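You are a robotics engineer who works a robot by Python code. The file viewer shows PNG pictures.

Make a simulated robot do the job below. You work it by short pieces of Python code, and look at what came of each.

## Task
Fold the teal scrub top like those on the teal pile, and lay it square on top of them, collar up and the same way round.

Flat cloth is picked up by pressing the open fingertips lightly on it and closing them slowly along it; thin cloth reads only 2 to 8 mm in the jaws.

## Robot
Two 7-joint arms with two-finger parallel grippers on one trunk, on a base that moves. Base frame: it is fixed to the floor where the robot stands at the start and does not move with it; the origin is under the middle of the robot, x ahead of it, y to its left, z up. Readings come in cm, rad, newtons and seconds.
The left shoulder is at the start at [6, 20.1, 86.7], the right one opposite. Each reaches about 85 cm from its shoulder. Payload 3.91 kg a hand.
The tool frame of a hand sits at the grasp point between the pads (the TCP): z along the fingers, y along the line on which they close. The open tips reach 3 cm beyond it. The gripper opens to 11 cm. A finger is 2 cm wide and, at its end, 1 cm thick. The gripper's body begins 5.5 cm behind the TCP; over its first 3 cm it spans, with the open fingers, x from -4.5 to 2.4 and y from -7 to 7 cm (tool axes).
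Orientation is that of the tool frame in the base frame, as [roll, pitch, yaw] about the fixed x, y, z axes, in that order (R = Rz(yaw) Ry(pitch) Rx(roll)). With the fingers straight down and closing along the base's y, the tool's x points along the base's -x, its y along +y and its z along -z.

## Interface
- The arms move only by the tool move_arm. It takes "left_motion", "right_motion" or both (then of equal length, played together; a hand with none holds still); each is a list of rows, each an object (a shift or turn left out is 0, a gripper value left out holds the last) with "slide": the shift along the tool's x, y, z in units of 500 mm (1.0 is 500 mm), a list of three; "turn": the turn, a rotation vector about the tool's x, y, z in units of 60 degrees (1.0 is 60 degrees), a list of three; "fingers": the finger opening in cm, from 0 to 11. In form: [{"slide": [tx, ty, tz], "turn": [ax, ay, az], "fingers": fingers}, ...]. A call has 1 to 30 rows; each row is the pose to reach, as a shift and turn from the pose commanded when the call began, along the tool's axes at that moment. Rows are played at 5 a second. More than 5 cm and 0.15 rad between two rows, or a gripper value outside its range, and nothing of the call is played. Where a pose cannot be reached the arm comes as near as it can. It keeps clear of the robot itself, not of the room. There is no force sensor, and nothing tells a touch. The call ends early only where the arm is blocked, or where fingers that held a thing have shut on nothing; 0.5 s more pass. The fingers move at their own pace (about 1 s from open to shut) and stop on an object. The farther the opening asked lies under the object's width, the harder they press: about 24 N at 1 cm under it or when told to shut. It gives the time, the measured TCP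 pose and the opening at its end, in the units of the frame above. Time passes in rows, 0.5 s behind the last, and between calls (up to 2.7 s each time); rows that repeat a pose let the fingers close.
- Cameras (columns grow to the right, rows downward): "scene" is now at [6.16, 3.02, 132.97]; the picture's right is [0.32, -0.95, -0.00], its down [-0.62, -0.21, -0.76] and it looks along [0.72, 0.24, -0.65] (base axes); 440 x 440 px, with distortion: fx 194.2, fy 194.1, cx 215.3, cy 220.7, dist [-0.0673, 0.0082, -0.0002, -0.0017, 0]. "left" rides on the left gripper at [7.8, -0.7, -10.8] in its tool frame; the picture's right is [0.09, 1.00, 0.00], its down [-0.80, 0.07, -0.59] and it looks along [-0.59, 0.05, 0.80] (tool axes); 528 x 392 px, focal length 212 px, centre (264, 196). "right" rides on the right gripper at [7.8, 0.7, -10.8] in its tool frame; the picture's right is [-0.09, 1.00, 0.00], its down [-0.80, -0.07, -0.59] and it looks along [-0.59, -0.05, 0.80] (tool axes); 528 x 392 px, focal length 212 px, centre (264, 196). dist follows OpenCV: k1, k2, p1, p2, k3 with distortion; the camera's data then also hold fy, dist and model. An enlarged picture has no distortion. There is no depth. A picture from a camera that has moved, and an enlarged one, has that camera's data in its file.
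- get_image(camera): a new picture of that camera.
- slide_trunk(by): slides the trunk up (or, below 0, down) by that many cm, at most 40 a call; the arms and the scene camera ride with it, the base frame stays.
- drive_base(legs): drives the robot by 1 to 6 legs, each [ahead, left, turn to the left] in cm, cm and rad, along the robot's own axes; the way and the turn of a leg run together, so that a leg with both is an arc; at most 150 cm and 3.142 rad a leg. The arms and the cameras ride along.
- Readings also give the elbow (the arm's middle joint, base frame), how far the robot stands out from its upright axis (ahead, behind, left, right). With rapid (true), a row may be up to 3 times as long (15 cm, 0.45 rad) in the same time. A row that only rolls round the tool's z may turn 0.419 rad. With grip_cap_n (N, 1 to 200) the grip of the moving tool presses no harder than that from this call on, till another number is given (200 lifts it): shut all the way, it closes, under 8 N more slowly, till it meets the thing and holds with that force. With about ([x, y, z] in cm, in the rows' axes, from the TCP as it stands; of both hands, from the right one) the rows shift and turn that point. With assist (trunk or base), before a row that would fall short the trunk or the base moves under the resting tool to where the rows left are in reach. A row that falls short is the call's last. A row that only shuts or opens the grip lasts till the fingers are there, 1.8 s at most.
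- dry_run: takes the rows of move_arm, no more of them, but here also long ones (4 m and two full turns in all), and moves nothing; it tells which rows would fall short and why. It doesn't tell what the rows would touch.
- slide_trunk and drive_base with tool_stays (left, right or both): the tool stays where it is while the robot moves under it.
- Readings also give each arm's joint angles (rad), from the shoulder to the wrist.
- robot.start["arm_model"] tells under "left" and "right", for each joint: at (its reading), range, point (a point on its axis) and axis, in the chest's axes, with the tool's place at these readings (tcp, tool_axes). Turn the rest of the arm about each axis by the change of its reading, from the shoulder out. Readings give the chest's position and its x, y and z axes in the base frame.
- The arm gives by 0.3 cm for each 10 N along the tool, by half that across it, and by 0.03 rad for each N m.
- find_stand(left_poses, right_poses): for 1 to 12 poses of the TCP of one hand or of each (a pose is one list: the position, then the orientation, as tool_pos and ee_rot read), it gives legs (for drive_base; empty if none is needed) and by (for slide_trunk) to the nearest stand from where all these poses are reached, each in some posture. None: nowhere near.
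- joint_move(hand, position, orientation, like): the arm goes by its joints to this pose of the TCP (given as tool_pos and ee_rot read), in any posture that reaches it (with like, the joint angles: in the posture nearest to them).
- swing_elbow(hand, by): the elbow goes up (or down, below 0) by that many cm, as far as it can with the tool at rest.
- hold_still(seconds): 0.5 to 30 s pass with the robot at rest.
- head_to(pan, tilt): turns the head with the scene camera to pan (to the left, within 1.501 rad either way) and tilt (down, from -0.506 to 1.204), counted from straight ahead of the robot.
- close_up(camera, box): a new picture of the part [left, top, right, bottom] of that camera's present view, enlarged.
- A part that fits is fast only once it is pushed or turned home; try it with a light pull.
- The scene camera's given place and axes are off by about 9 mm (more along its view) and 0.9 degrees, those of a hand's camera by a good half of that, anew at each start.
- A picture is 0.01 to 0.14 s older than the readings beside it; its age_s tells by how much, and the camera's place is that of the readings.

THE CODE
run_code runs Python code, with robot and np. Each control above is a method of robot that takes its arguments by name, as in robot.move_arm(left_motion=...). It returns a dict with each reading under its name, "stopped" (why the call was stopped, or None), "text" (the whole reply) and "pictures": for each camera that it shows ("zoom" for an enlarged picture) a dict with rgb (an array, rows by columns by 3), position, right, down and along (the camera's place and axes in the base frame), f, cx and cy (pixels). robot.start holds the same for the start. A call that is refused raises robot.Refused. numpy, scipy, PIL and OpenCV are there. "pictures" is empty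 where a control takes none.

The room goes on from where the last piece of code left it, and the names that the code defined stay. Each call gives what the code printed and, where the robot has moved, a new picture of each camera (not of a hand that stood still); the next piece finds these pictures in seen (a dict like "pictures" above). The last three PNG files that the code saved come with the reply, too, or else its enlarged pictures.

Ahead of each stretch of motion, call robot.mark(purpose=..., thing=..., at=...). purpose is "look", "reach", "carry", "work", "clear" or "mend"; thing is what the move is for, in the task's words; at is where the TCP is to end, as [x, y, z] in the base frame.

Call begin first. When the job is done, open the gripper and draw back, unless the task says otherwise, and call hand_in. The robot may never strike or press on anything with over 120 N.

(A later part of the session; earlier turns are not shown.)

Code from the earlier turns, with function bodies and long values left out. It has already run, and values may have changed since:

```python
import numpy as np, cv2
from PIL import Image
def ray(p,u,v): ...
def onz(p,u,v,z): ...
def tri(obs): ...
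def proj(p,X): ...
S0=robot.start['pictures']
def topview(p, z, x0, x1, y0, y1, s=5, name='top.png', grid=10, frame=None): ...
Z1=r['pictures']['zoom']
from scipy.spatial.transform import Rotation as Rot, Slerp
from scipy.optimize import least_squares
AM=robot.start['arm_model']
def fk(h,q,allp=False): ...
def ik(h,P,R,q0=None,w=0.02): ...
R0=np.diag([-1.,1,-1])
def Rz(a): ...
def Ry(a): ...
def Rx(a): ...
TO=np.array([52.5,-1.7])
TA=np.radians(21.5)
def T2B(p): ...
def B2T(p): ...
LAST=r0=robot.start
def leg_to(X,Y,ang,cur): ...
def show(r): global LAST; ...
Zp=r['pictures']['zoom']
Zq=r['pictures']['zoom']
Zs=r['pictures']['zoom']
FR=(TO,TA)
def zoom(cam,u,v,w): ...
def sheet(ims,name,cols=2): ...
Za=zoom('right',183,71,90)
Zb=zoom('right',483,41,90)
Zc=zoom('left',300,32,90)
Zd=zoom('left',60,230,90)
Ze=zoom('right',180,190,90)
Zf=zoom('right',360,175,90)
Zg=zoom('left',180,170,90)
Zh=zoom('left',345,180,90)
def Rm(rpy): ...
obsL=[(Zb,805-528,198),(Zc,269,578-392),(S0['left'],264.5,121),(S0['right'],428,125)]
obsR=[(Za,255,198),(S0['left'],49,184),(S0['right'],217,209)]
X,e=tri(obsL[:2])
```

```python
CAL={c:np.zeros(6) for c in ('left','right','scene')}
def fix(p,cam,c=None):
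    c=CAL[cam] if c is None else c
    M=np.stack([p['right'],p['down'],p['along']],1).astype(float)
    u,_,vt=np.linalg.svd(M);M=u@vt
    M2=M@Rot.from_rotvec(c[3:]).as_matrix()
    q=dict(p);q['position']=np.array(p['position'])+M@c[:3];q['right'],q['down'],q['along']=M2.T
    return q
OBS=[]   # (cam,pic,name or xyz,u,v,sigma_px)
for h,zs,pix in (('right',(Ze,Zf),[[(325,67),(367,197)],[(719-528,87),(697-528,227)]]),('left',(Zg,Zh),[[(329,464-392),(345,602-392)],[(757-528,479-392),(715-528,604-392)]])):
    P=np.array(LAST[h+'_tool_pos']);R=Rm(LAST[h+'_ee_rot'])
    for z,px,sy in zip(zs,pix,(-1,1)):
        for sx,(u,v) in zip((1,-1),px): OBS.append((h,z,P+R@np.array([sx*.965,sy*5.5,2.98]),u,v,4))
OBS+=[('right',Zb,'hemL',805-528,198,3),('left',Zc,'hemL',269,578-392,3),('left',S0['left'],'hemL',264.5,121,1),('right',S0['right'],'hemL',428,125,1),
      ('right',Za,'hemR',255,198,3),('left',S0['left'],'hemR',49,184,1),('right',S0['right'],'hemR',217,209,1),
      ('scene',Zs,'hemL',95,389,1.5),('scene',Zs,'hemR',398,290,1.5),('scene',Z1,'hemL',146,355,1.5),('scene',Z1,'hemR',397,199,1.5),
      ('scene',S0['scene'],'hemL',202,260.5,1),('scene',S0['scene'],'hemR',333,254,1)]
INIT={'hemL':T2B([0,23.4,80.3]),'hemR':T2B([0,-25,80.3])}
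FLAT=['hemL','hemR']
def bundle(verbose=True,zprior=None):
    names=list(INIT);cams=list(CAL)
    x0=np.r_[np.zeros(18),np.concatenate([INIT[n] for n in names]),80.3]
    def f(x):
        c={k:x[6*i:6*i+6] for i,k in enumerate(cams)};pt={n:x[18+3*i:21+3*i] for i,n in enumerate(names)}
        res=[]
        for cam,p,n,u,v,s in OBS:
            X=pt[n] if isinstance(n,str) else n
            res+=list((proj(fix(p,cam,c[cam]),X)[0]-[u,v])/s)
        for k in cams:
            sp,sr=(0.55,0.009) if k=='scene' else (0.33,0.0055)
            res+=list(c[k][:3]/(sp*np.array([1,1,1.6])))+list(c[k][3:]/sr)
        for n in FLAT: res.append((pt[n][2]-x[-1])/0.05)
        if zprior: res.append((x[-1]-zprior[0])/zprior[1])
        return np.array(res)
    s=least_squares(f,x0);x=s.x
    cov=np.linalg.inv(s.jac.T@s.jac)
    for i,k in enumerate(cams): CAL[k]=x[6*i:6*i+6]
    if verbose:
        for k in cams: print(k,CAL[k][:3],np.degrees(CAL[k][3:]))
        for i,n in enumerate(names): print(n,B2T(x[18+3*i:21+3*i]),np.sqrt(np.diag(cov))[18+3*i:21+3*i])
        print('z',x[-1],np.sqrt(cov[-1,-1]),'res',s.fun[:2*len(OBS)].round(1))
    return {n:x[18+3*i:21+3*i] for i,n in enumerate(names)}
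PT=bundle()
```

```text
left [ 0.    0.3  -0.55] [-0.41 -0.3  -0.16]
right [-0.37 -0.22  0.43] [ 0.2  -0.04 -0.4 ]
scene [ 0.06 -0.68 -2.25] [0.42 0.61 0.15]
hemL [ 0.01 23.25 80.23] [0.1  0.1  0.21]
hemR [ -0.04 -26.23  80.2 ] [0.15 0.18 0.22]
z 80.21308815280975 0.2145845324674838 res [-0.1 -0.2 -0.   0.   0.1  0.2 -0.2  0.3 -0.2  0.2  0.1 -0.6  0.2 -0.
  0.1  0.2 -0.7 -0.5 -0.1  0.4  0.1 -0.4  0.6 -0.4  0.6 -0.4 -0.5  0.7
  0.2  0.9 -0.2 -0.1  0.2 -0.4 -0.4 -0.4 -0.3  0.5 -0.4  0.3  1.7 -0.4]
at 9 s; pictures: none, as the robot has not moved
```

```python
from scipy.interpolate import CubicSpline, PchipInterpolator
from scipy.spatial.transform import RotationSpline
RT=Rz(np.degrees(TA))
CMD={}
def sync(r=None,hands=('left','right')):
    r=r or LAST
    for h in hands:
        CMD[h]=[B2T(np.array(r[h+'_tool_pos'],float)),RT.T@Rm(r[h+'_ee_rot']),CMD[h][2] if h in CMD else 11.0]
def ori(yaw=0,tilt=0,tdir=0):
    # fingers down, yawed; then leaned by tilt so that the fingers point toward the direction tdir (deg, table axes)
    ax=np.array([np.sin(np.radians(tdir)),-np.cos(np.radians(tdir)),0])
    return Rot.from_rotvec(ax*np.radians(tilt)).as_matrix()@Rz(yaw)@R0
def tip2tcp(p,R): return np.array(p,float)-3*R[:,2]
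def tips(h): return CMD[h][0]+3*CMD[h][1][:,2]
def curve(keys,ts=None):
    # keys: (tip position, R, opening)
    n=len(keys);ts=np.linspace(0,1,n) if ts is None else np.array(ts,float)
    P=np.array([k[0] for k in keys],float);G=np.array([k[2] for k in keys],float)
    fp=PchipInterpolator(ts,P) if n>2 else (lambda s:P[0]+(P[1]-P[0])*s)
    fr=Slerp(ts,Rot.from_matrix(np.array([k[1] for k in keys])))
    def f(s):
        s=float(np.clip(s,0,1));R=fr(s).as_matrix()
        return tip2tcp(fp(s),R),R,float(np.interp(s,ts,G))
    return f
def here(h): return (tips(h),CMD[h][1],CMD[h][2])
def sample(fs,v=4.0,w=0.13,ease=2.0,N=400):
    ss=np.linspace(0,1,N+1);c=np.zeros(N)
    for f in fs.values():
        q=[f(s) for s in ss]
        dp=np.array([np.linalg.norm(q[i+1][0]-q[i][0]) for i in range(N)])
        dr=np.array([Rot.from_matrix(q[i][1].T@q[i+1][1]).magnitude() for i in range(N)])
        c=np.maximum(c,np.maximum(dp/v,dr/w))
    C=np.r_[0,np.cumsum(c+1e-9)];tot=C[-1];ease=min(ease,tot)
    n=int(np.ceil(tot+ease));t=np.linspace(0,n,2001)
    e=max(ease,1e-6);vel=np.minimum(1,np.minimum(t/e,(n-t)/e));pos=np.r_[0,np.cumsum((vel[1:]+vel[:-1])/2)];pos*=tot/pos[-1]
    sv=np.interp(np.interp(np.arange(1,n+1),t,pos),C,ss);sv[-1]=1
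    return {h:[f(s) for s in sv] for h,f in fs.items()}
def torows(h,poses,ref=None):
    P0,Rr,_=ref or CMD[h]
    return [dict(slide=[float(x) for x in Rr.T@(P-P0)/50],turn=[float(x) for x in Rot.from_matrix(Rr.T@R).as_rotvec()/(np.pi/3)],fingers=float(np.clip(g,0,11))) for P,R,g in poses]
def dry(pl):
    n=len(next(iter(pl.values())));idx=np.unique(np.linspace(0,n-1,min(n,30)).round().astype(int))
    r=robot.dry_run(**{h+'_motion':torows(h,[p[i] for i in idx]) for h,p in pl.items()});print(n,'rows;',r['text']);return r
def play(pl,quiet=False,**kw):
    n=len(next(iter(pl.values())));k=int(np.ceil(n/30));ed=np.linspace(0,n,k+1).round().astype(int)
    for a,b in zip(ed[:-1],ed[1:]):
        r=robot.move_arm(**{h+'_motion':torows(h,p[a:b]) for h,p in pl.items()},**kw)
        global LAST;LAST=r
        for h,p in pl.items(): CMD[h]=[np.array(p[b-1][0]),np.array(p[b-1][1]),p[b-1][2]]
        if r['stopped']:
            print('STOPPED',r['text']);sync(r,list(pl));break
    if not quiet:
        show(r)
        for h in pl: print(h,'err',B2T(r[h+'_tool_pos'])-CMD[h][0],'rad',round(Rot.from_matrix(CMD[h][1].T@RT.T@Rm(r[h+'_ee_rot'])).magnitude(),3))
    return r
def mark(p,thing,h,at): robot.mark(purpose=p,thing=thing,at=[float(x) for x in T2B(at)])
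sync()
RG=ori(90)
pl=sample({'left':curve([here('left'),((3.3,21.2,84.5),RG,4.5)]),'right':curve([here('right'),((3.3,-24.0,84.5),RG,4.5)])})
dry(pl);
```

```text
15 rows; every row is in reach
at 9 s; pictures: scene
```

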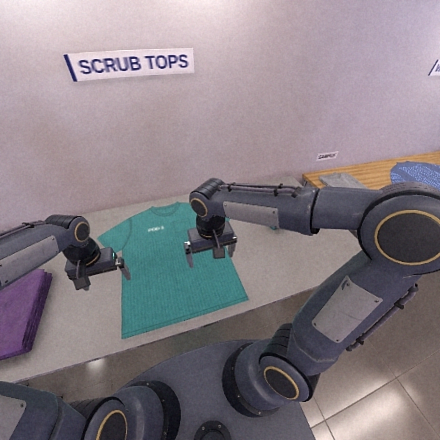

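```python
mark('reach','teal scrub top (hem corners)','left',(3.3,21.2,87.5))
r=play(pl)
```

```text
stopped: None clock 13.3
left T [ 3.21 21.14 87.53] rot [3.138, -0.003, -1.195] open 4.63 q [-0.281, 0.642, -0.436, 2.246, -0.319, 0.288, 1.801] elbowT [ -5.49  23.44 138.  ]
right T [  3.29 -24.04  87.51] rot [-3.138, -0.002, -1.196] open 4.61 q [0.066, 0.581, -0.08, 2.246, -0.88, 0.4, -0.873] elbowT [ -6.39 -31.77 136.8 ]
baseT [-30.7   -0.84] head deg 0.22 chest z 110.67 out [40.0, 29.0, 29.0, 38.0]
left err [-0.09 -0.06  0.03] rad 0.005
right err [-0.01 -0.04  0.01] rad 0.004
at 13 s; pictures: scene, right, left
```

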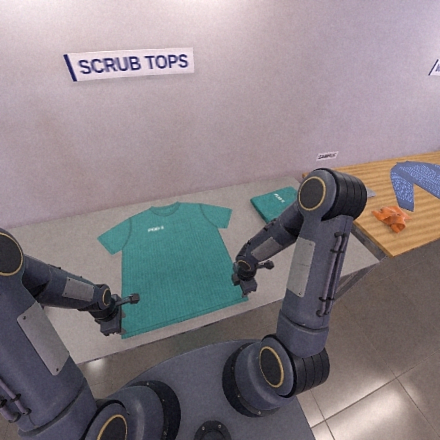

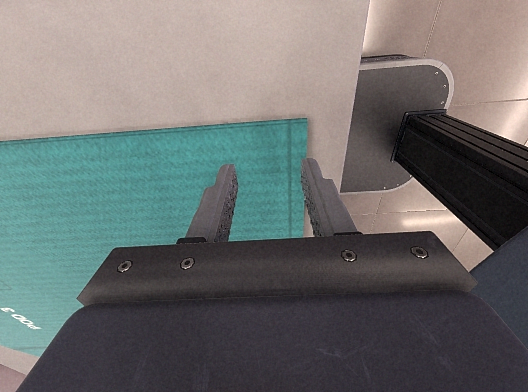

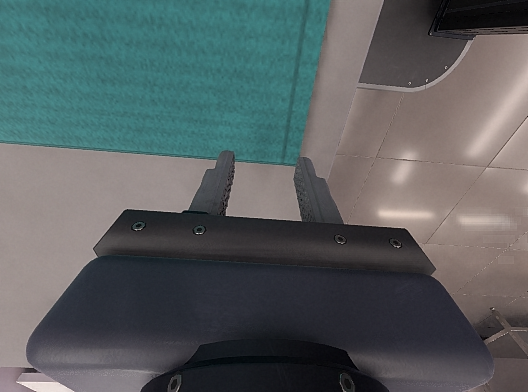

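```python
S3=dict(seen)
Z3a=zoom('right',300,135,90);Z3b=zoom('left',300,165,90);Z3c=zoom('right',460,250,130);Z3d=zoom('left',230,165,90)
sheet([z['rgb'] for z in (Z3a,Z3b,Z3c,Z3d)],'a.png')
Z3p=zoom('scene',282,205,74);Z3s=zoom('scene',170,250,160);Z3t=zoom('scene',205,220,74);Z3u=zoom('scene',130,235,74)
sheet([z['rgb'] for z in (Z3p,Z3s,Z3t,Z3u)],'b.png')
```

```text
at 13 s; pictures: a.png, b.png
```

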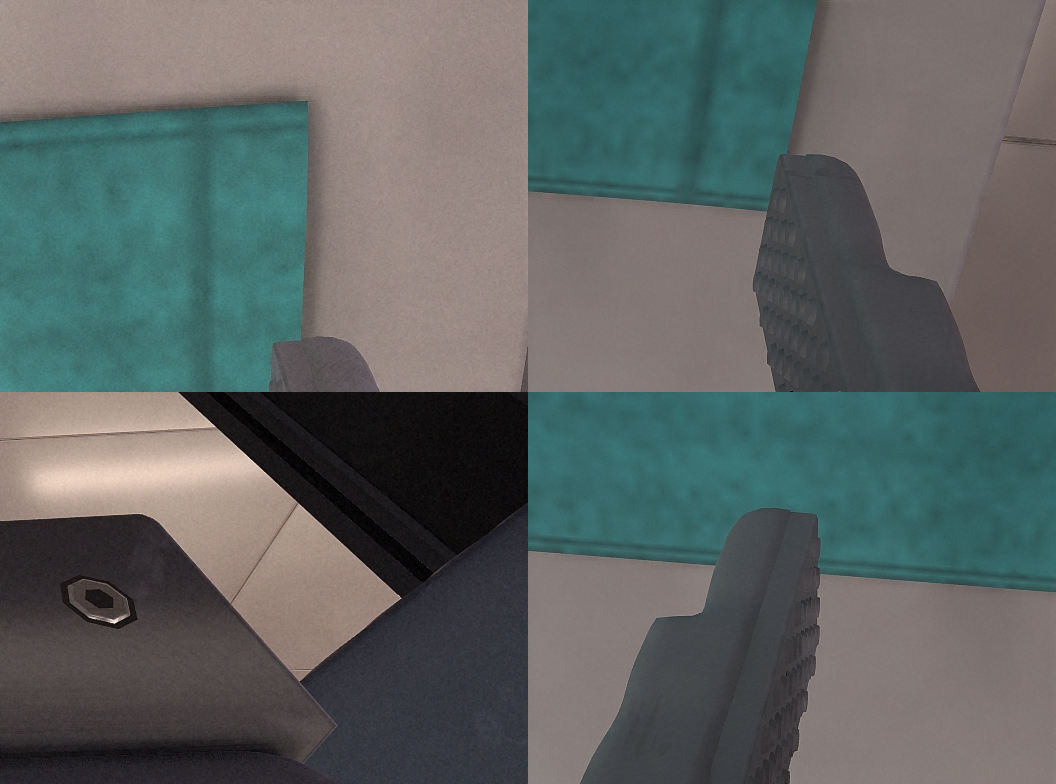

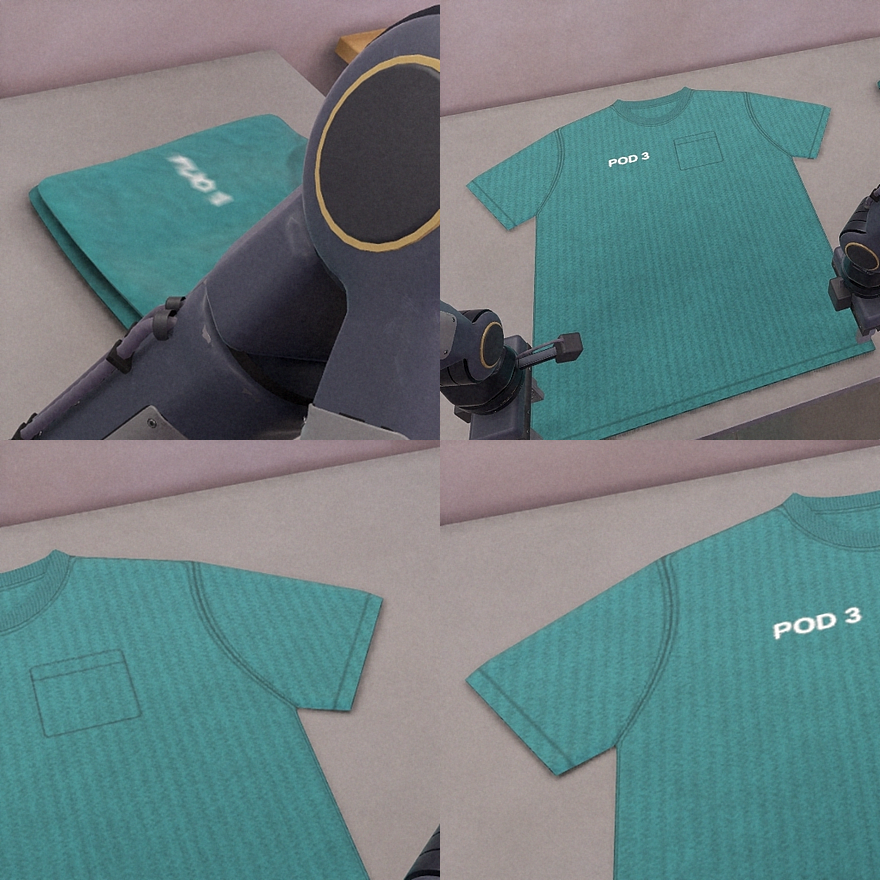

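```python
OBS+=[('right',Z3a,'hemR',308,101,3),('left',Z3b,'hemL',777-528,211.5,4),
 ('left',Zd,'slRlow',716-528,489-392,3),('left',Zd,'pitR',857-528,528-392,3),('left',Zd,'slRtip',677-528,688-392,3),
 ('scene',Z3t,'slRtip',383,598-440,2.5),('scene',Z3t,'slRlow',350,711-440,2.5),('scene',Z3t,'pitR',295,707-440,2.5),
 ('scene',Z3p,'tabFR',273,48,3),('right',Zp,'tabFR',229,362,4),('scene',Z3p,'p3',222,200,4),('right',Zp,'p3',280,239,4)]
INIT.update(slRlow=T2B([39,-30,80.3]),pitR=T2B([40,-26,80.3]),slRtip=T2B([52,-39,80.3]),tabFR=T2B([73,-92,80]),p3=T2B([47,-69,84]))
FLAT+=['slRlow','pitR','slRtip']
PT=bundle()
topview(fix(Z3s,'scene'),80.2,-5,75,-45,45,s=10,name='a.png',frame=FR,grid=5)
zp=B2T(PT['p3'])[2]
a=topview(fix(Z3p,'scene'),zp,20,75,-100,-40,s=10,name=None,frame=FR,grid=5)
b=topview(fix(Zp,'right'),zp,20,75,-100,-40,s=10,name=None,frame=FR,grid=5)
sheet([a,b],'b.png')
```

```text
left [ 0.    0.38 -0.56] [-0.13 -0.32 -0.2 ]
right [-0.37 -0.17  0.42] [ 0.36 -0.04 -0.52]
scene [ 0.11 -0.69 -2.27] [0.34 0.58 0.06]
hemL [-0.15 23.26 80.17] [0.07 0.07 0.12]
hemR [ -0.07 -26.35  80.11] [0.05 0.05 0.11]
slRlow [ 39.37 -31.22  80.14] [0.27 0.18 0.13]
pitR [ 41.16 -26.44  80.14] [0.27 0.17 0.13]
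slRtip [ 52.67 -39.57  80.14] [0.37 0.22 0.13]
tabFR [ 77.45 -97.91  78.68] [3.28 1.52 1.59]
p3 [ 48.52 -71.19  82.57] [2.26 1.13 1.45]
z 80.1371195135831 0.11551849301812366 res [ 0.  -0.5  0.  -0.2 -0.   0.4 -0.3  0.5  0.1  0.3  0.3 -0.4  0.1  0.3
  0.2  0.5 -0.5 -0.9  0.4 -0.1  0.  -0.6  0.3 -0.5  0.3 -0.1 -0.5  1.
 -0.3  1.1 -0.4 -0.   0.3 -0.6 -0.2 -0.4 -0.1  0.3 -0.5  0.5  1.8 -0.3
  0.2  0.3 -1.1 -0.8  0.1 -0.2 -0.1  0.2 -0.1  0.2 -0.   0.3  0.1 -0.4
 -0.1  0.3  0.1  0.1  0.1  0.2 -0.3 -0.4 -0.2 -0.4]
at 13 s; pictures: a.png, b.png
```

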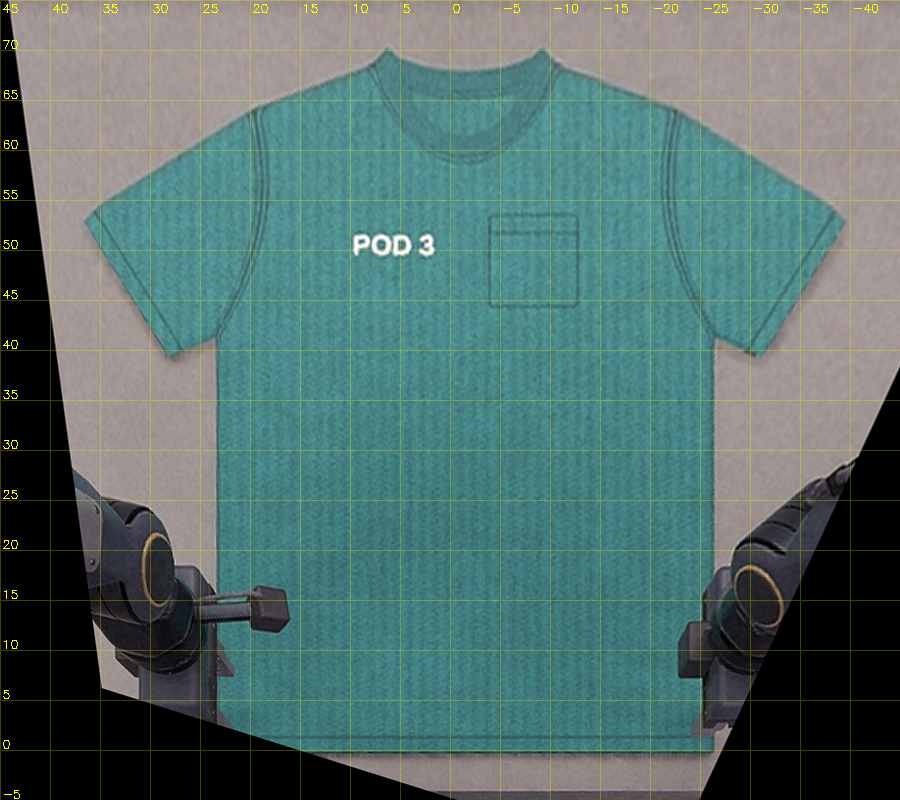

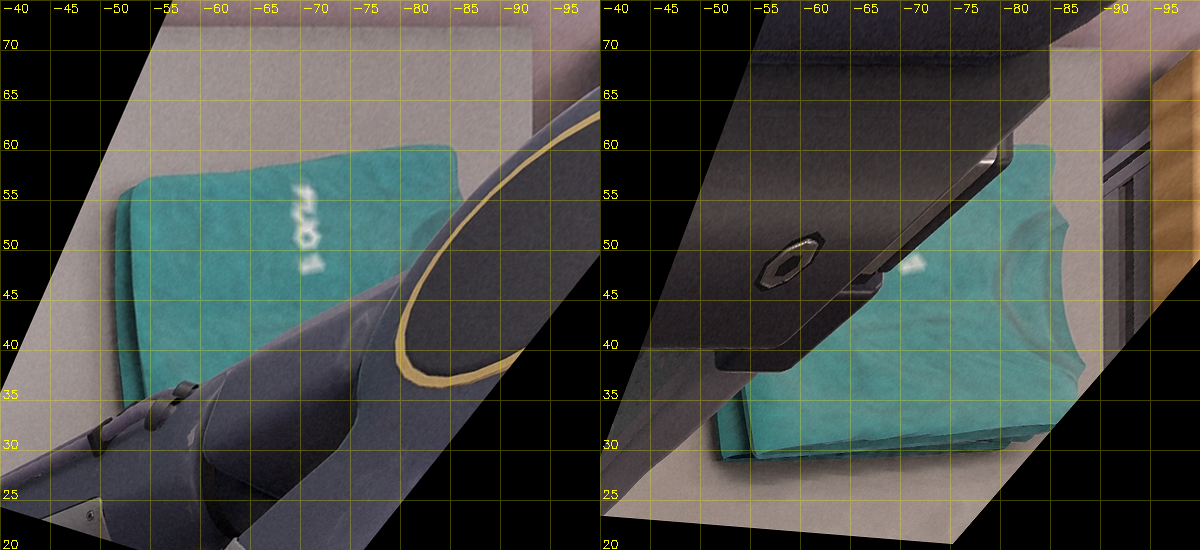

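```python
pr=fix(S3['right'],'right');pc=fix(S3['scene'],'scene')
print('cam',B2T(pr['position']))
for uv in [(469,276),(490,260),(510,246),(527,235),(527,330),(500,305)]:
    o,d=ray(pr,*uv);print(uv,[ (B2T(o+d*t)-[-30.7,-.84,0]).round(1).tolist() for t in (25,30,35,40,45)])
print('column foot',[(B2T(onz(pr,u,v,28))-[-30.7,-.84,0]).round(1).tolist() for u,v in [(406,112),(394,158),(444,110)]])
for z in (88,92,96):
    print(z,[(B2T(onz(pc,u,v,z))-[-30.7,-.84,0])[:2].round(1).tolist() for u,v in [(105,402),(140,372),(180,353),(220,343),(255,340),(300,402),(318,437)]])
Zc1=zoom('scene',230,380,200)
Image.fromarray(cv2.resize(Zc1['rgb'],None,fx=2,fy=2)).save('a.png')
Zc2=zoom('right',440,190,176)
Image.fromarray(np.clip((Zc2['rgb']/255.)**.6*255,0,255).astype(np.uint8)).save('b.png')
```

```text
cam [  2.94 -31.66  97.94]
(469, 276) [[18.2, -14.0, 87.6], [15.2, -10.7, 85.6], [12.1, -7.3, 83.5], [9.0, -4.0, 81.4], [5.9, -0.6, 79.4]]
(490, 260) [[17.0, -15.5, 87.2], [13.7, -12.4, 85.1], [10.4, -9.4, 82.9], [7.1, -6.3, 80.8], [3.8, -3.2, 78.7]]
(510, 246) [[16.1, -16.8, 87.0], [12.6, -14.0, 84.8], [9.1, -11.2, 82.6], [5.5, -8.4, 80.4], [2.0, -5.6, 78.2]]
(527, 235) [[15.4, -17.8, 86.9], [11.7, -15.2, 84.7], [8.1, -12.6, 82.4], [4.4, -10.0, 80.2], [0.8, -7.4, 78.0]]
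(527, 330) [[16.9, -13.4, 91.4], [13.6, -9.9, 90.1], [10.3, -6.4, 88.8], [6.9, -2.9, 87.5], [3.6, 0.6, 86.2]]
(500, 305) [[17.4, -13.6, 89.8], [14.2, -10.2, 88.2], [11.0, -6.7, 86.5], [7.7, -3.3, 84.9], [4.5, 0.2, 83.3]]
column foot [[-9.0, -9.4, 28.0], [-9.6, 6.5, 28.0], [-20.6, -9.1, 28.0]]
88 [[12.6, 26.2], [17.1, 16.3], [18.7, 4.0], [17.7, -8.7], [15.0, -19.7], [-3.5, -25.0], [-11.3, -25.5]]
92 [[12.1, 24.5], [16.4, 15.2], [17.9, 3.6], [16.9, -8.3], [14.4, -18.7], [-3.0, -23.7], [-10.4, -24.2]]
96 [[11.7, 22.9], [15.7, 14.2], [17.1, 3.3], [16.2, -8.0], [13.8, -17.7], [-2.6, -22.4], [-9.5, -22.9]]
at 13 s; pictures: a.png, b.png
```

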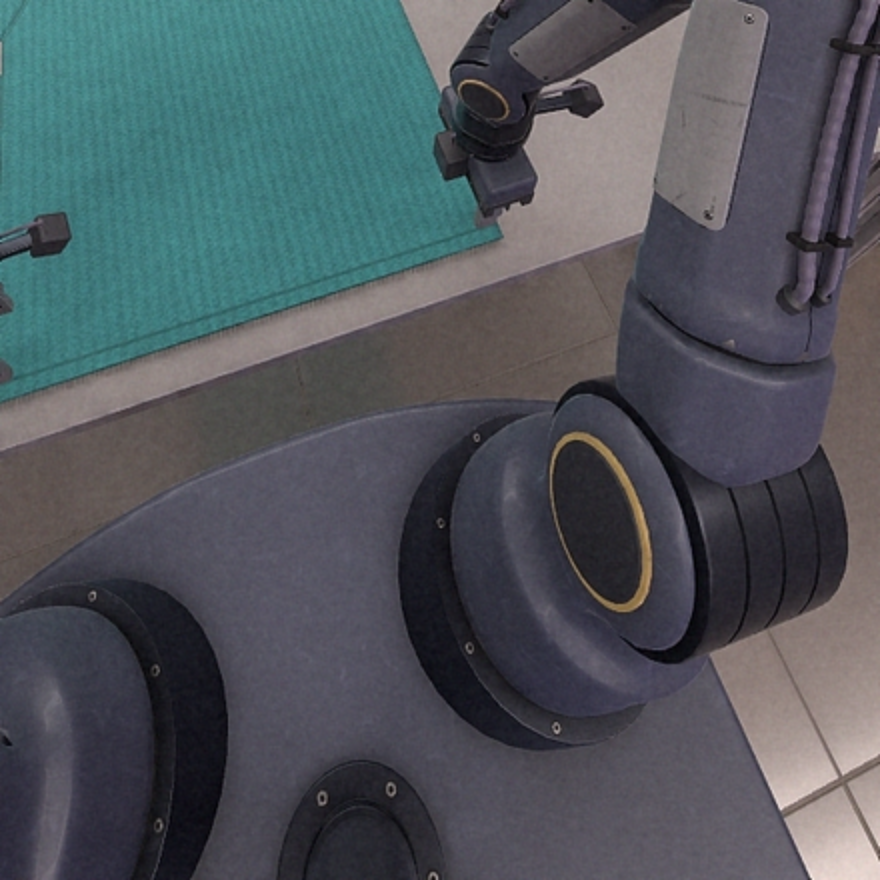

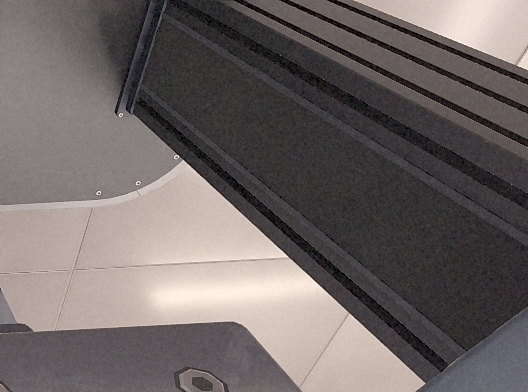

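```python
def toChest(P,R,B,cz):
    Rb=Rz(B[2]);return Rb.T@(np.array(P)-[B[0],B[1],cz]),Rb.T@R
def segd(a,b,c,d):
    t=np.linspace(0,1,15)[:,None];A=a+(b-a)*t;C=c+(d-c)*t
    return np.min(np.linalg.norm(A[:,None]-C[None],axis=2))
def links(h,q,B,cz):
    P,R,p=fk(h,q,True);Rb=Rz(B[2]);w=lambda x:Rb@x+[B[0],B[1],cz]
    return [(w(p[1]),w(p[3]),6.5),(w(p[3]),w(p[5]),5.5),(w(p[5]),w(P-7*R[:,2]),5),(w(P-8*R[:,2]-6*R[:,1]),w(P-8*R[:,2]+6*R[:,1]),3.5),(w(P-11*R[:,2]),w(P-11*R[:,2]+8*R[:,0]),2.5)]
def check(seq,q0=None,cz=112,verbose=True):
    q=dict(q0 or {h:np.array(LAST[h+'_joint angles']) for h in ('left','right')})
    for B,poses in seq:
        out='B%s'%(np.round(B,0),);L={}
        for h,(tp,R) in poses.items():
            P,Rc=toChest(tip2tcp(tp,R),R,B,cz);q[h],e,er=ik(h,P,Rc,q[h],w=0.05)
            L[h]=links(h,q[h],B,cz);rg=np.array(AM[h]['range']);mg=np.minimum(q[h]-rg[:,0],rg[:,1]-q[h])
            out+=' | %s %s e%.1f/%.2f el%.2f m%.2f(j%d) elb%s'%(h[0],np.round(tp,0),e,er,q[h][3],mg.min(),mg.argmin()+1,L[h][0][1].round(0))
        if len(L)==2: out+=' gap %.1f'%min(segd(a,b,c,d)-r1-r2 for a,b,r1 in L['left'] for c,d,r2 in L['right'])
        if verbose: print(out)
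    return q
B0=(-30.7,-.84,0)
seq=[]
for z,x,t in [(84,3.3,0),(100,8,10),(120,15,30),(135,20,45),(146,24,55)]:
    seq.append((B0,{'left':((x,21,z),ori(90,t,0)),'right':((x,-24,z),ori(90,t,0))}))
for a in (-15,-30,-45,-55):
    c=np.array([24,-1.5,146])+np.array([-2,-10,0])*a/-55;d=Rz(a)@np.array([0,22.6,0])
    seq.append((B0,{'left':(c+d,ori(90+a,55,0)),'right':(c-d,ori(90+a,55,0))}))
q=check(seq)
for B1 in [(-27,0,-35),(-25,0,-45)]:
    print()
    seq=[]
    for y,z,tl in [(-5,146,50),(-15,136,45),(-25,126,45),(-38,113,45),(-5,113,20),(-15,103,20),(-25,93,30),(-35,83,40)]:
        seq.append((B1,{'left':((50.5,y,z),ori(0,tl,B1[2])),'right':((5.5,y,z),ori(0,max(0,(z-100)*1.0),B1[2]))}))
    check(seq,q)
```

```text
B[-31.  -1.   0.] | l [ 3. 21. 84.] e0.0/0.00 el2.24 m0.42(j4) elb[ -3.  23. 138.] | r [  3. -24.  84.] e0.0/0.00 el2.23 m0.42(j4) elb[ -4. -31. 137.] gap 27.3
B[-31.  -1.   0.] | l [  8  21 100] e0.0/0.00 el2.16 m0.50(j4) elb[-18.  28. 144.] | r [  8 -24 100] e0.0/0.00 el2.15 m0.50(j4) elb[-18. -32. 143.] gap 27.3
B[-31.  -1.   0.] | l [ 15  21 120] e0.0/0.00 el1.82 m0.83(j4) elb[-26.  32. 144.] | r [ 15 -24 120] e0.0/0.00 el1.82 m0.83(j4) elb[-27. -33. 144.] gap 27.3
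B[-31.  -1.   0.] | l [ 20  21 135] e0.0/0.00 el1.45 m0.92(j6) elb[-25.  31. 144.] | r [ 20 -24 135] e0.0/0.00 el1.45 m0.93(j6) elb[-26. -33. 144.] gap 27.3
B[-31.  -1.   0.] | l [ 24  21 146] e0.0/0.00 el1.07 m0.86(j6) elb[-22.  28. 144.] | r [ 24 -24 146] e0.0/0.00 el1.07 m0.84(j6) elb[-21. -32. 144.] gap 27.3
B[-31.  -1.   0.] | l [ 29.  18. 146.] e0.0/0.00 el0.87 m0.84(j4) elb[-16.  25. 144.] | r [ 18. -26. 146.] e0.0/0.00 el1.23 m0.83(j6) elb[-28. -33. 143.] gap 27.3
B[-31.  -1.   0.] | l [ 34.  13. 146.] e0.0/0.00 el0.58 m0.55(j4) elb[-10.  20. 142.] | r [ 12. -27. 146.] e0.0/0.00 el1.35 m0.79(j6) elb[-33. -34. 142.] gap 27.3
B[-31.  -1.   0.] | l [ 38.   6. 146.] e0.5/0.02 el0.06 m0.03(j4) elb[ -3.  13. 137.] | r [  6. -26. 146.] e0.0/0.00 el1.43 m0.73(j6) elb[-37. -33. 141.] gap 24.8
B[-31.  -1.   0.] | l [ 41.   1. 146.] e1.8/0.09 el0.06 m0.03(j4) elb[ -2.  11. 136.] | r [  3. -24. 146.] e0.0/0.00 el1.46 m0.70(j6) elb[-39. -33. 140.] gap 21.8

B[-27   0 -35] | l [ 50.  -5. 146.] e1.5/0.08 el0.06 m0.03(j4) elb[ 12.  10. 137.] | r [  6.  -5. 146.] e0.0/0.00 el0.66 m0.08(j6) elb[-25. -15. 144.] gap 9.3
B[-27   0 -35] | l [ 50. -15. 136.] e0.1/0.01 el0.06 m0.03(j4) elb[ 14.   4. 134.] | r [  6. -15. 136.] e0.0/0.00 el1.24 m0.38(j6) elb[-30. -24. 145.] gap 8.7
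B[-27   0 -35] | l [ 50. -25. 126.] e0.0/0.00 el0.45 m0.42(j4) elb[ 13.   3. 134.] | r [  6. -25. 126.] e0.0/0.00 el1.54 m0.65(j6) elb[-33. -28. 145.] gap 12.2
B[-27   0 -35] | l [ 50. -38. 113.] e0.3/0.01 el0.06 m0.03(j4) elb[ 14.  -8. 122.] | r [  6. -38. 113.] e0.0/0.00 el1.62 m0.88(j6) elb[-29. -31. 144.] gap 14.9
B[-27   0 -35] | l [ 50.  -5. 113.] e0.0/0.00 el0.73 m0.69(j4) elb[ 15.  12. 134.] | r [  6.  -5. 113.] e0.0/0.00 el1.57 m0.77(j6) elb[-23. -20. 144.] gap 0.1
B[-27   0 -35] | l [ 50. -15. 103.] e0.0/0.00 el0.72 m0.69(j4) elb[ 18.   6. 129.] | r [  6. -15. 103.] e0.0/0.00 el1.77 m0.88(j4) elb[-20. -25. 142.] gap 9.4
B[-27   0 -35] | l [ 50. -25.  93.] e0.0/0.00 el0.76 m0.73(j4) elb[ 18.   0. 124.] | r [  6. -25.  93.] e0.0/0.00 el1.82 m0.83(j4) elb[-16. -30. 139.] gap 17.1
B[-27   0 -35] | l [ 50. -35.  83.] e0.0/0.00 el0.40 m0.37(j4) elb[ 17.  -7. 112.] | r [  6. -35.  83.] e0.0/0.00 el1.72 m0.93(j4) elb[-12. -36. 132.] gap 17.5

B[-25   0 -45] | l [ 50.  -5. 146.] e0.6/0.03 el0.06 m0.03(j4) elb[ 15.  10. 138.] | r [  6.  -5. 146.] e0.0/0.00 el0.47 m0.10(j6) elb[-25.   0. 139.] gap 10.0
B[-25   0 -45] | l [ 50. -15. 136.] e0.0/0.00 el0.58 m0.54(j4) elb[ 14.  10. 139.] | r [  6. -15. 136.] e0.0/0.00 el1.15 m0.45(j6) elb[-30.   2. 139.] gap 8.9
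B[-25   0 -45] | l [ 50. -25. 126.] e0.0/0.00 el0.83 m0.80(j4) elb[ 15.   6. 138.] | r [  6. -25. 126.] e0.0/0.00 el1.46 m0.57(j2) elb[-28.  -2. 141.] gap 14.5
B[-25   0 -45] | l [ 50. -38. 113.] e0.0/0.00 el0.73 m0.70(j4) elb[ 18.  -3. 131.] | r [  6. -38. 113.] e0.0/0.00 el1.54 m0.43(j1) elb[-18. -11. 140.] gap 20.3
B[-25   0 -45] | l [ 50.  -5. 113.] e0.0/0.00 el1.00 m0.82(j6) elb[ 16.  12. 137.] | r [  6.  -5. 113.] e0.0/0.00 el1.52 m0.35(j2) elb[-29.   5. 135.] gap -1.7
B[-25   0 -45] | l [ 50. -15. 103.] e0.0/0.00 el1.04 m1.00(j4) elb[ 19.   7. 133.] | r [  6. -15. 103.] e0.0/0.00 el1.72 m0.33(j2) elb[-21.   1. 136.] gap 8.6
B[-25   0 -45] | l [ 50. -25.  93.] e0.0/0.00 el1.09 m1.05(j4) elb[ 22.   1. 128.] | r [  6. -25.  93.] e0.0/0.00 el1.76 m0.23(j2) elb[-12.  -5. 133.] gap 11.3
B[-25   0 -45] | l [ 50. -35.  83.] e0.0/0.00 el0.88 m0.78(j2) elb[ 22.  -7. 119.] | r [  6. -35.  83.] e0.0/0.00 el1.65 m0.08(j2) elb[ -5. -15. 127.] gap 10.9
at 13 s; pictures: none, as the robot has not moved
```

```python
def hold(n,hands,g=None):
    return {h:[(CMD[h][0],CMD[h][1],CMD[h][2] if g is None else g)]*n for h in hands}
def cat(*pls):
    return {h:sum([list(p[h]) for p in pls],[]) for h in pls[0]}
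mark('reach','teal scrub top (hem corners)','left',(3.3,21.0,82.85))
pl=sample({'left':curve([here('left'),((3.3,21.0,79.85),RG,4.5)]),'right':curve([here('right'),((3.3,-24.1,79.85),RG,4.5)])},v=1.5)
r=play(pl)
```

```text
stopped: None clock 15.2
left T [ 3.25 20.95 83.23] rot [3.138, 0.002, -1.196] open 4.51 q [-0.239, 0.808, -0.431, 2.218, -0.3, 0.15, 1.801] elbowT [ -1.23  21.98 134.6 ]
right T [  3.26 -24.07  83.25] rot [3.138, -0.002, -1.194] open 4.46 q [0.012, 0.742, -0.202, 2.215, -0.991, 0.253, -0.757] elbowT [ -2.03 -29.72 134.  ]
baseT [-30.7   -0.84] head deg 0.22 chest z 110.69 out [40.0, 29.0, 29.0, 35.0]
left err [-0.05 -0.05  0.38] rad 0.004
right err [-0.04  0.03  0.4 ] rad 0.004
at 15 s; pictures: scene, right, left
```

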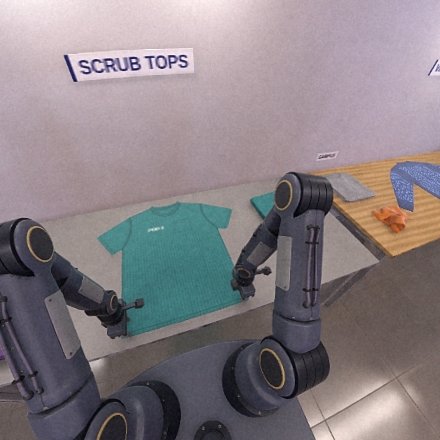

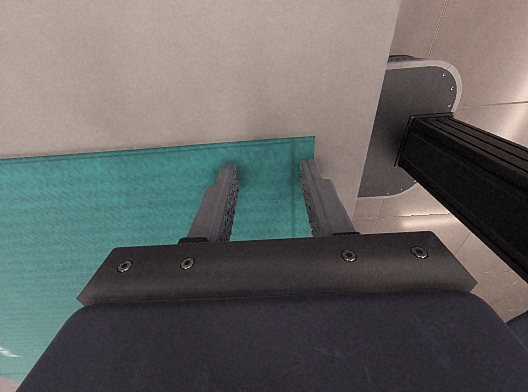

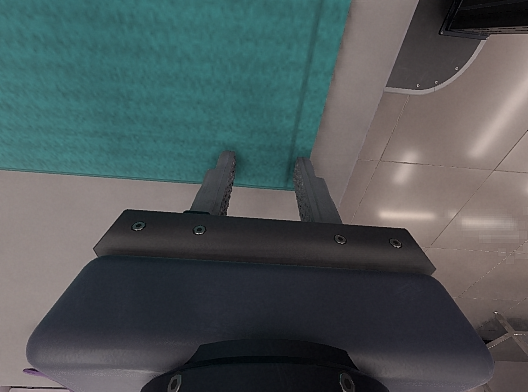

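```python
def closing(hands,g0,dz=0,step=0.5,shift=None):
    gs=list(np.arange(g0-step,1.29,-step))+[0,0]
    pl={}
    for h in hands:
        P,R,_=CMD[h];sh=np.zeros(3) if shift is None else np.array(shift.get(h,(0,0,0)),float)
        pl[h]=[(P+[0,0,dz]+sh*(g0-max(g,0.5))/(g0-0.5),R,g) for g in gs]
    return pl
r=play(closing(('left','right'),4.5,dz=0.2,step=0.4))
a=zoom('right',268,175,150);b=zoom('left',262,170,150);sheet([a['rgb'],b['rgb']],'a.png')
```

```text
stopped: None clock 24.5
left T [ 3.27 20.91 83.26] rot [3.14, -0.002, -1.194] open 0.48 q [-0.236, 0.803, -0.428, 2.22, -0.297, 0.147, 1.798] elbowT [ -1.29  22.11 134.7 ]
right T [  3.29 -24.07  83.28] rot [3.138, 0.0, -1.19] open 0.43 q [0.014, 0.738, -0.199, 2.217, -0.991, 0.255, -0.761] elbowT [ -2.16 -29.78 134.1 ]
baseT [-30.7   -0.84] head deg 0.22 chest z 110.67 out [40.0, 29.0, 29.0, 35.0]
left err [-0.03 -0.09  0.21] rad 0.003
right err [-0.01  0.03  0.23] rad 0.007
at 25 s; pictures: scene, right, left, a.png
```

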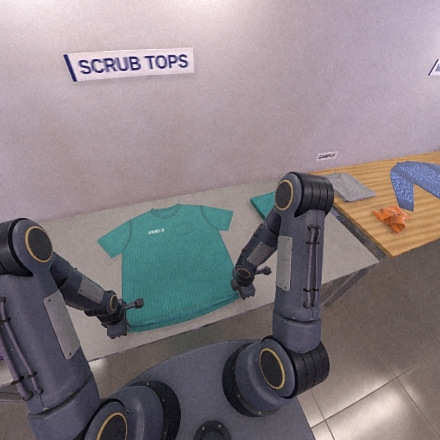

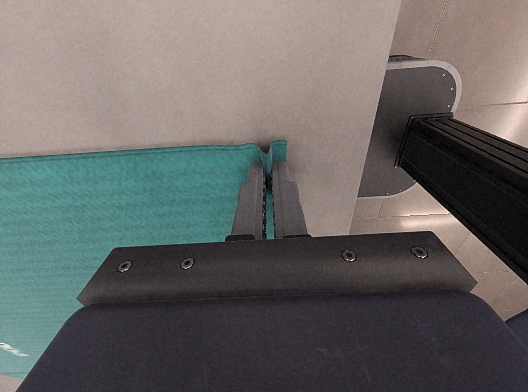

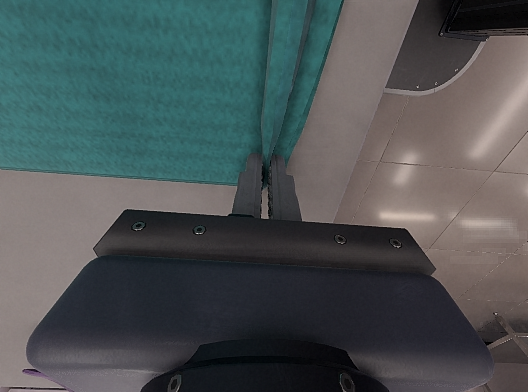

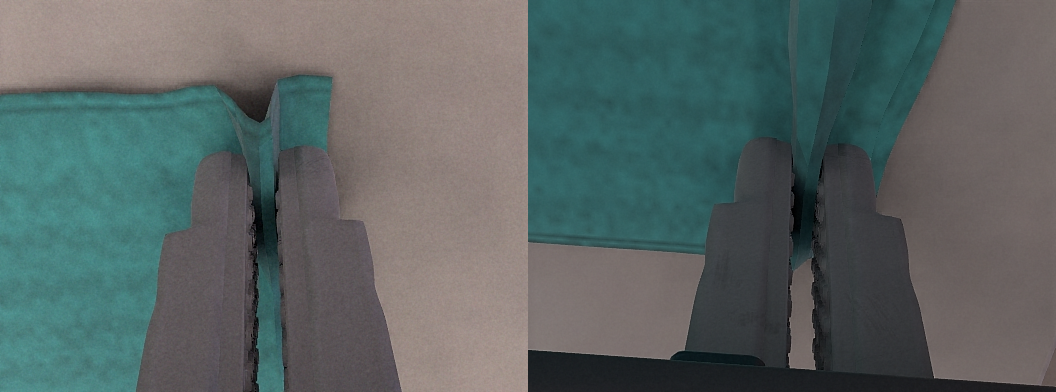

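```python
def both(kl,kr,ts=None,**kw): return sample({'left':curve([here('left')]+kl,ts),'right':curve([here('right')]+kr,ts)},**kw)
K=[(4,86,0),(9,102,12),(16,122,32),(21,141,52)]
pl=both([((x,20.8,z),ori(90,t,0),0) for x,z,t in K],[((x,-23.9,z),ori(90,t,0),0) for x,z,t in K],ts=[0,.1,.36,.68,1],v=4.0,ease=3)
d=dry(pl)
if 'every row' in d['text']:
    mark('work','teal scrub top (turn it over)','left',pl['left'][-1][0])
    r=play(pl)
```

```text
19 rows; every row is in reach
stopped: None clock 29.5
left T [ 18.4   20.9  142.95] rot [-2.236, -0.002, -1.199] open 0.43 q [-0.712, 0.017, -0.243, 1.262, -0.632, 1.141, 1.915] elbowT [-24.49  30.6  142.6 ]
right T [ 18.43 -23.93 142.88] rot [-2.232, 0.003, -1.195] open 0.43 q [-0.084, 0.0, 0.349, 1.265, -0.614, 1.129, -1.262] elbowT [-24.95 -32.52 142.4 ]
baseT [-30.7   -0.84] head deg 0.22 chest z 110.67 out [52.0, 29.0, 39.0, 39.0]
left err [-0.24  0.1   0.1 ] rad 0.004
right err [-0.2  -0.03  0.03] rad 0.004
at 30 s; pictures: scene, right, left
```

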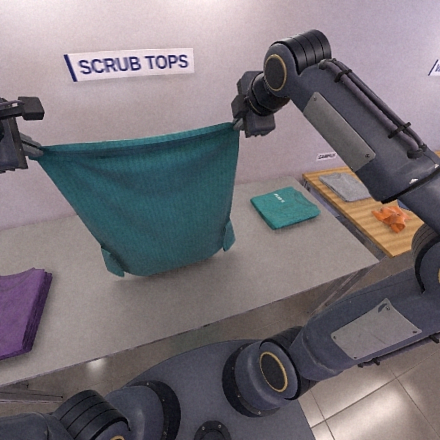

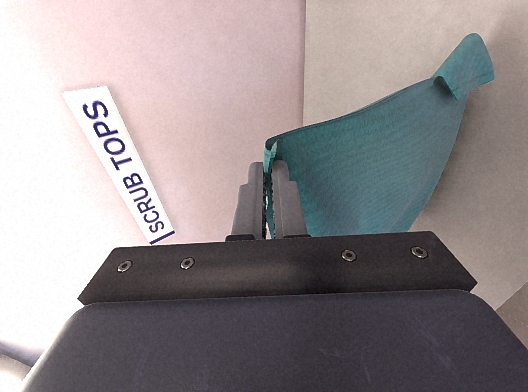

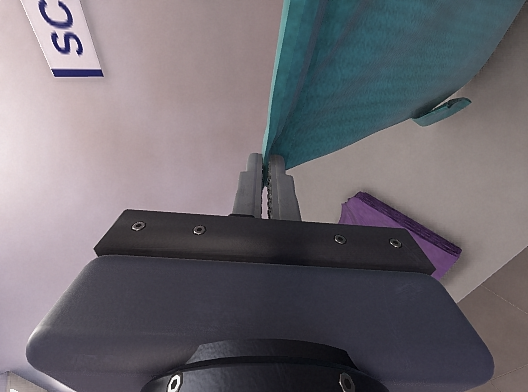

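```python
S4=dict(seen)
Z4p=zoom('scene',285,208,80);Z4s=zoom('scene',165,220,160)
sheet([cv2.resize(Z4p['rgb'],None,fx=1.5,fy=1.5,interpolation=cv2.INTER_CUBIC),cv2.resize(Z4s['rgb'],None,fx=1.5,fy=1.5,interpolation=cv2.INTER_CUBIC)],'a.png')
topview(fix(Z4p,'scene'),83,20,75,-100,-40,s=12,name='b.png',frame=FR,grid=5)
a=zoom('right',440,110,170);b=zoom('left',440,100,170);Z4r=a;sheet([a['rgb'],b['rgb']],'c.png')
```

```text
at 32 s; pictures: a.png, b.png, c.png
```

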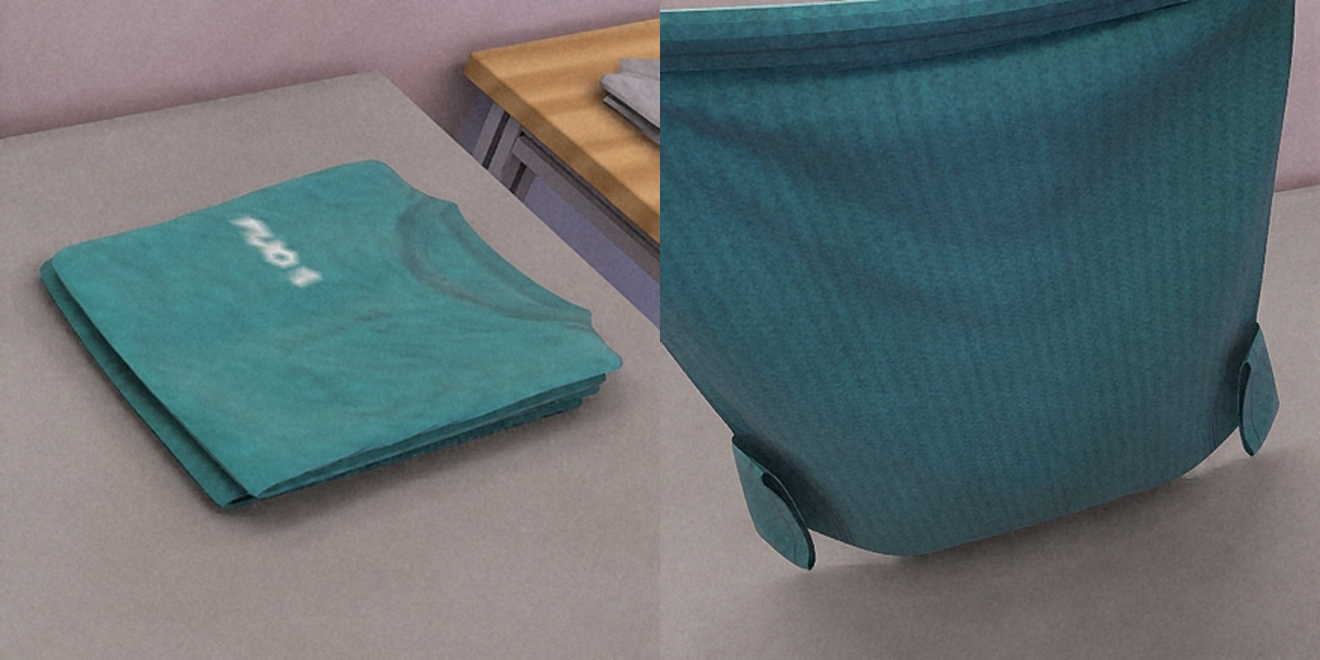

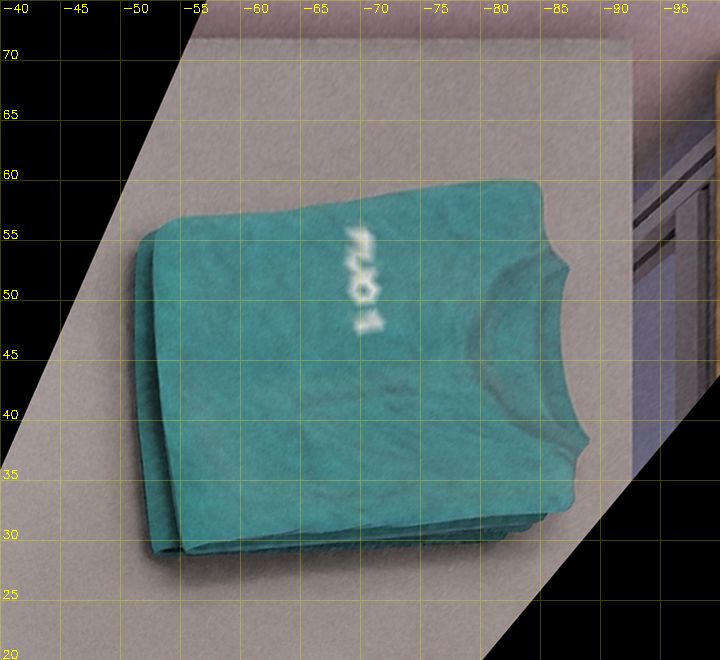

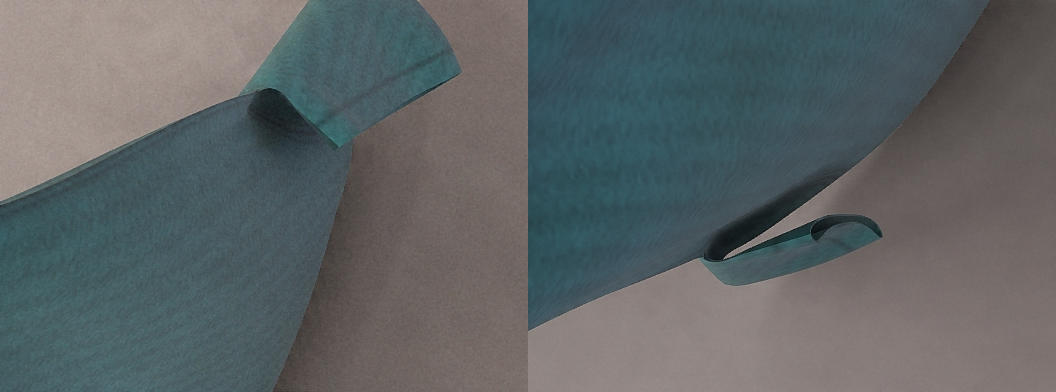

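```python
def fromB(p,R,B1,B0):
    # pose given for stand B1 -> the same pose relative to the robot at stand B0
    M=Rz(B0[2]-B1[2]);return M@(np.array(p,float)-[B1[0],B1[1],0])+[B0[0],B0[1],0],M@R
B1=(-24.5,49,-30);XC=26.0;HW=22.3
def Lp(y,z,t,d,yaw=0): return ((XC+HW,y,z),ori(yaw,t,d))
def Rp(y,z,t,d,yaw=0): return ((XC-HW,y,z),ori(yaw,t,d))
top={'left':Lp(39,147.5,62,-22),'right':Rp(39,147.5,65,55)}
t0={h:fromB(*top[h],B1,B0) for h in top}
q={h:np.array(LAST[h+'_joint angles']) for h in top}
seq=[]
for s in np.linspace(0.2,1,5):
    c0=np.array([21,-1.55,144.9]);c1=(t0['left'][0]+t0['right'][0])/2;c=c0+(c1-c0)*s;d=Rz(-60*s)@np.array([0,HW,0])
    seq.append((B0,{h:(c+sg*d,Slerp([0,1],Rot.from_matrix([CMD[h][1],t0[h][1]]))(s).as_matrix()) for h,sg in (('left',1),('right',-1))}))
seq+=[(B1,{'left':Lp(39-d,z,tl,dl),'right':Rp(39-d,z,tr,dr)}) for d,z,tl,dl,tr,dr in [(8,141,58,-28,55,50),(16,134,55,-33,42,45),(24,127,55,-37,30,40),(31,120,55,-40,20,40)]]
B2=(-24.5,49-36,-30)
seq+=[(B2,{'left':Lp(39-d,z,tl,dl),'right':Rp(39-d,z,tr,dr)}) for d,z,tl,dl,tr,dr in [(31,120,55,-40,20,40),(42,109,40,-30,15,60),(54,97,35,-20,15,90),(62,89,40,-20,15,90),(67,83,40,-20,15,90)]]
q=check(seq,q,cz=114.5)
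```

```text
B[-31.  -1.   0.] | l [ 25.  24. 145.] e0.0/0.00 el1.14 m0.92(j6) elb[-22.  29. 147.] | r [ 16. -20. 145.] e0.0/0.00 el1.10 m0.54(j6) elb[-23. -32. 146.] gap 27.3
B[-31.  -1.   0.] | l [ 29.  26. 146.] e0.0/0.00 el1.01 m0.96(j6) elb[-19.  27. 147.] | r [ 11. -15. 146.] e0.0/0.00 el1.01 m0.35(j6) elb[-23. -32. 146.] gap 27.3
B[-31.  -1.   0.] | l [ 32.  27. 146.] e0.0/0.00 el0.90 m0.86(j4) elb[-16.  26. 146.] | r [  6.  -9. 146.] e0.0/0.00 el1.07 m0.35(j6) elb[-23. -32. 146.] gap 27.3
B[-31.  -1.   0.] | l [ 35.  27. 147.] e0.0/0.00 el0.80 m0.76(j4) elb[-13.  26. 146.] | r [  2.  -3. 147.] e0.0/0.00 el1.24 m0.52(j6) elb[-25. -33. 146.] gap 24.6
B[-31.  -1.   0.] | l [ 37.  27. 148.] e0.0/0.00 el0.73 m0.69(j4) elb[-11.  25. 145.] | r [ -1.   5. 148.] e0.0/0.00 el1.47 m0.83(j6) elb[-27. -33. 146.] gap 18.8
B[-24.  49. -30.] | l [ 48.  31. 141.] e0.0/0.00 el0.75 m0.72(j4) elb[  7.  58. 144.] | r [  4.  31. 141.] e0.0/0.00 el1.54 m0.71(j6) elb[-38.  20. 146.] gap 21.4
B[-24.  49. -30.] | l [ 48.  23. 134.] e0.0/0.00 el0.72 m0.68(j4) elb[  9.  54. 141.] | r [  4.  23. 134.] e0.0/0.00 el1.56 m0.65(j6) elb[-37.  20. 146.] gap 21.8
B[-24.  49. -30.] | l [ 48.  15. 127.] e0.0/0.00 el0.63 m0.59(j4) elb[ 11.  49. 137.] | r [  4.  15. 127.] e0.0/0.00 el1.57 m0.66(j6) elb[-35.  18. 146.] gap 21.8
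B[-24.  49. -30.] | l [ 48.   8. 120.] e0.0/0.00 el0.40 m0.37(j4) elb[ 13.  43. 130.] | r [  4.   8. 120.] e0.0/0.00 el1.55 m0.70(j6) elb[-31.  16. 146.] gap 21.4
B[-24.  13. -30.] | l [ 48.   8. 120.] e0.0/0.00 el1.51 m1.15(j4) elb[  8.  35. 143.] | r [  4.   8. 120.] e0.0/0.00 el1.82 m0.83(j4) elb[-27. -16. 147.] gap 10.3
B[-24.  13. -30.] | l [ 48.  -3. 109.] e0.0/0.00 el1.31 m1.27(j4) elb[ 12.  21. 140.] | r [  4.  -3. 109.] e0.0/0.00 el2.02 m0.63(j4) elb[-25. -19. 146.] gap 14.8
B[-24.  13. -30.] | l [ 48. -15.  97.] e0.0/0.00 el0.88 m0.84(j4) elb[ 14.   8. 129.] | r [  4. -15.  97.] e0.0/0.00 el1.96 m0.69(j4) elb[-18. -25. 141.] gap 18.3
B[-24.  13. -30.] | l [ 48. -23.  89.] e0.0/0.00 el0.47 m0.43(j4) elb[ 14.   3. 118.] | r [  4. -23.  89.] e0.0/0.00 el1.83 m0.82(j4) elb[-16. -30. 136.] gap 17.4
B[-24.  13. -30.] | l [ 48. -28.  83.] e2.0/0.07 el0.06 m0.03(j4) elb[ 13.   2. 108.] | r [  4. -28.  83.] e0.0/0.00 el1.68 m0.98(j4) elb[-14. -33. 131.] gap 17.4
at 32 s; pictures: none, as the robot has not moved
```

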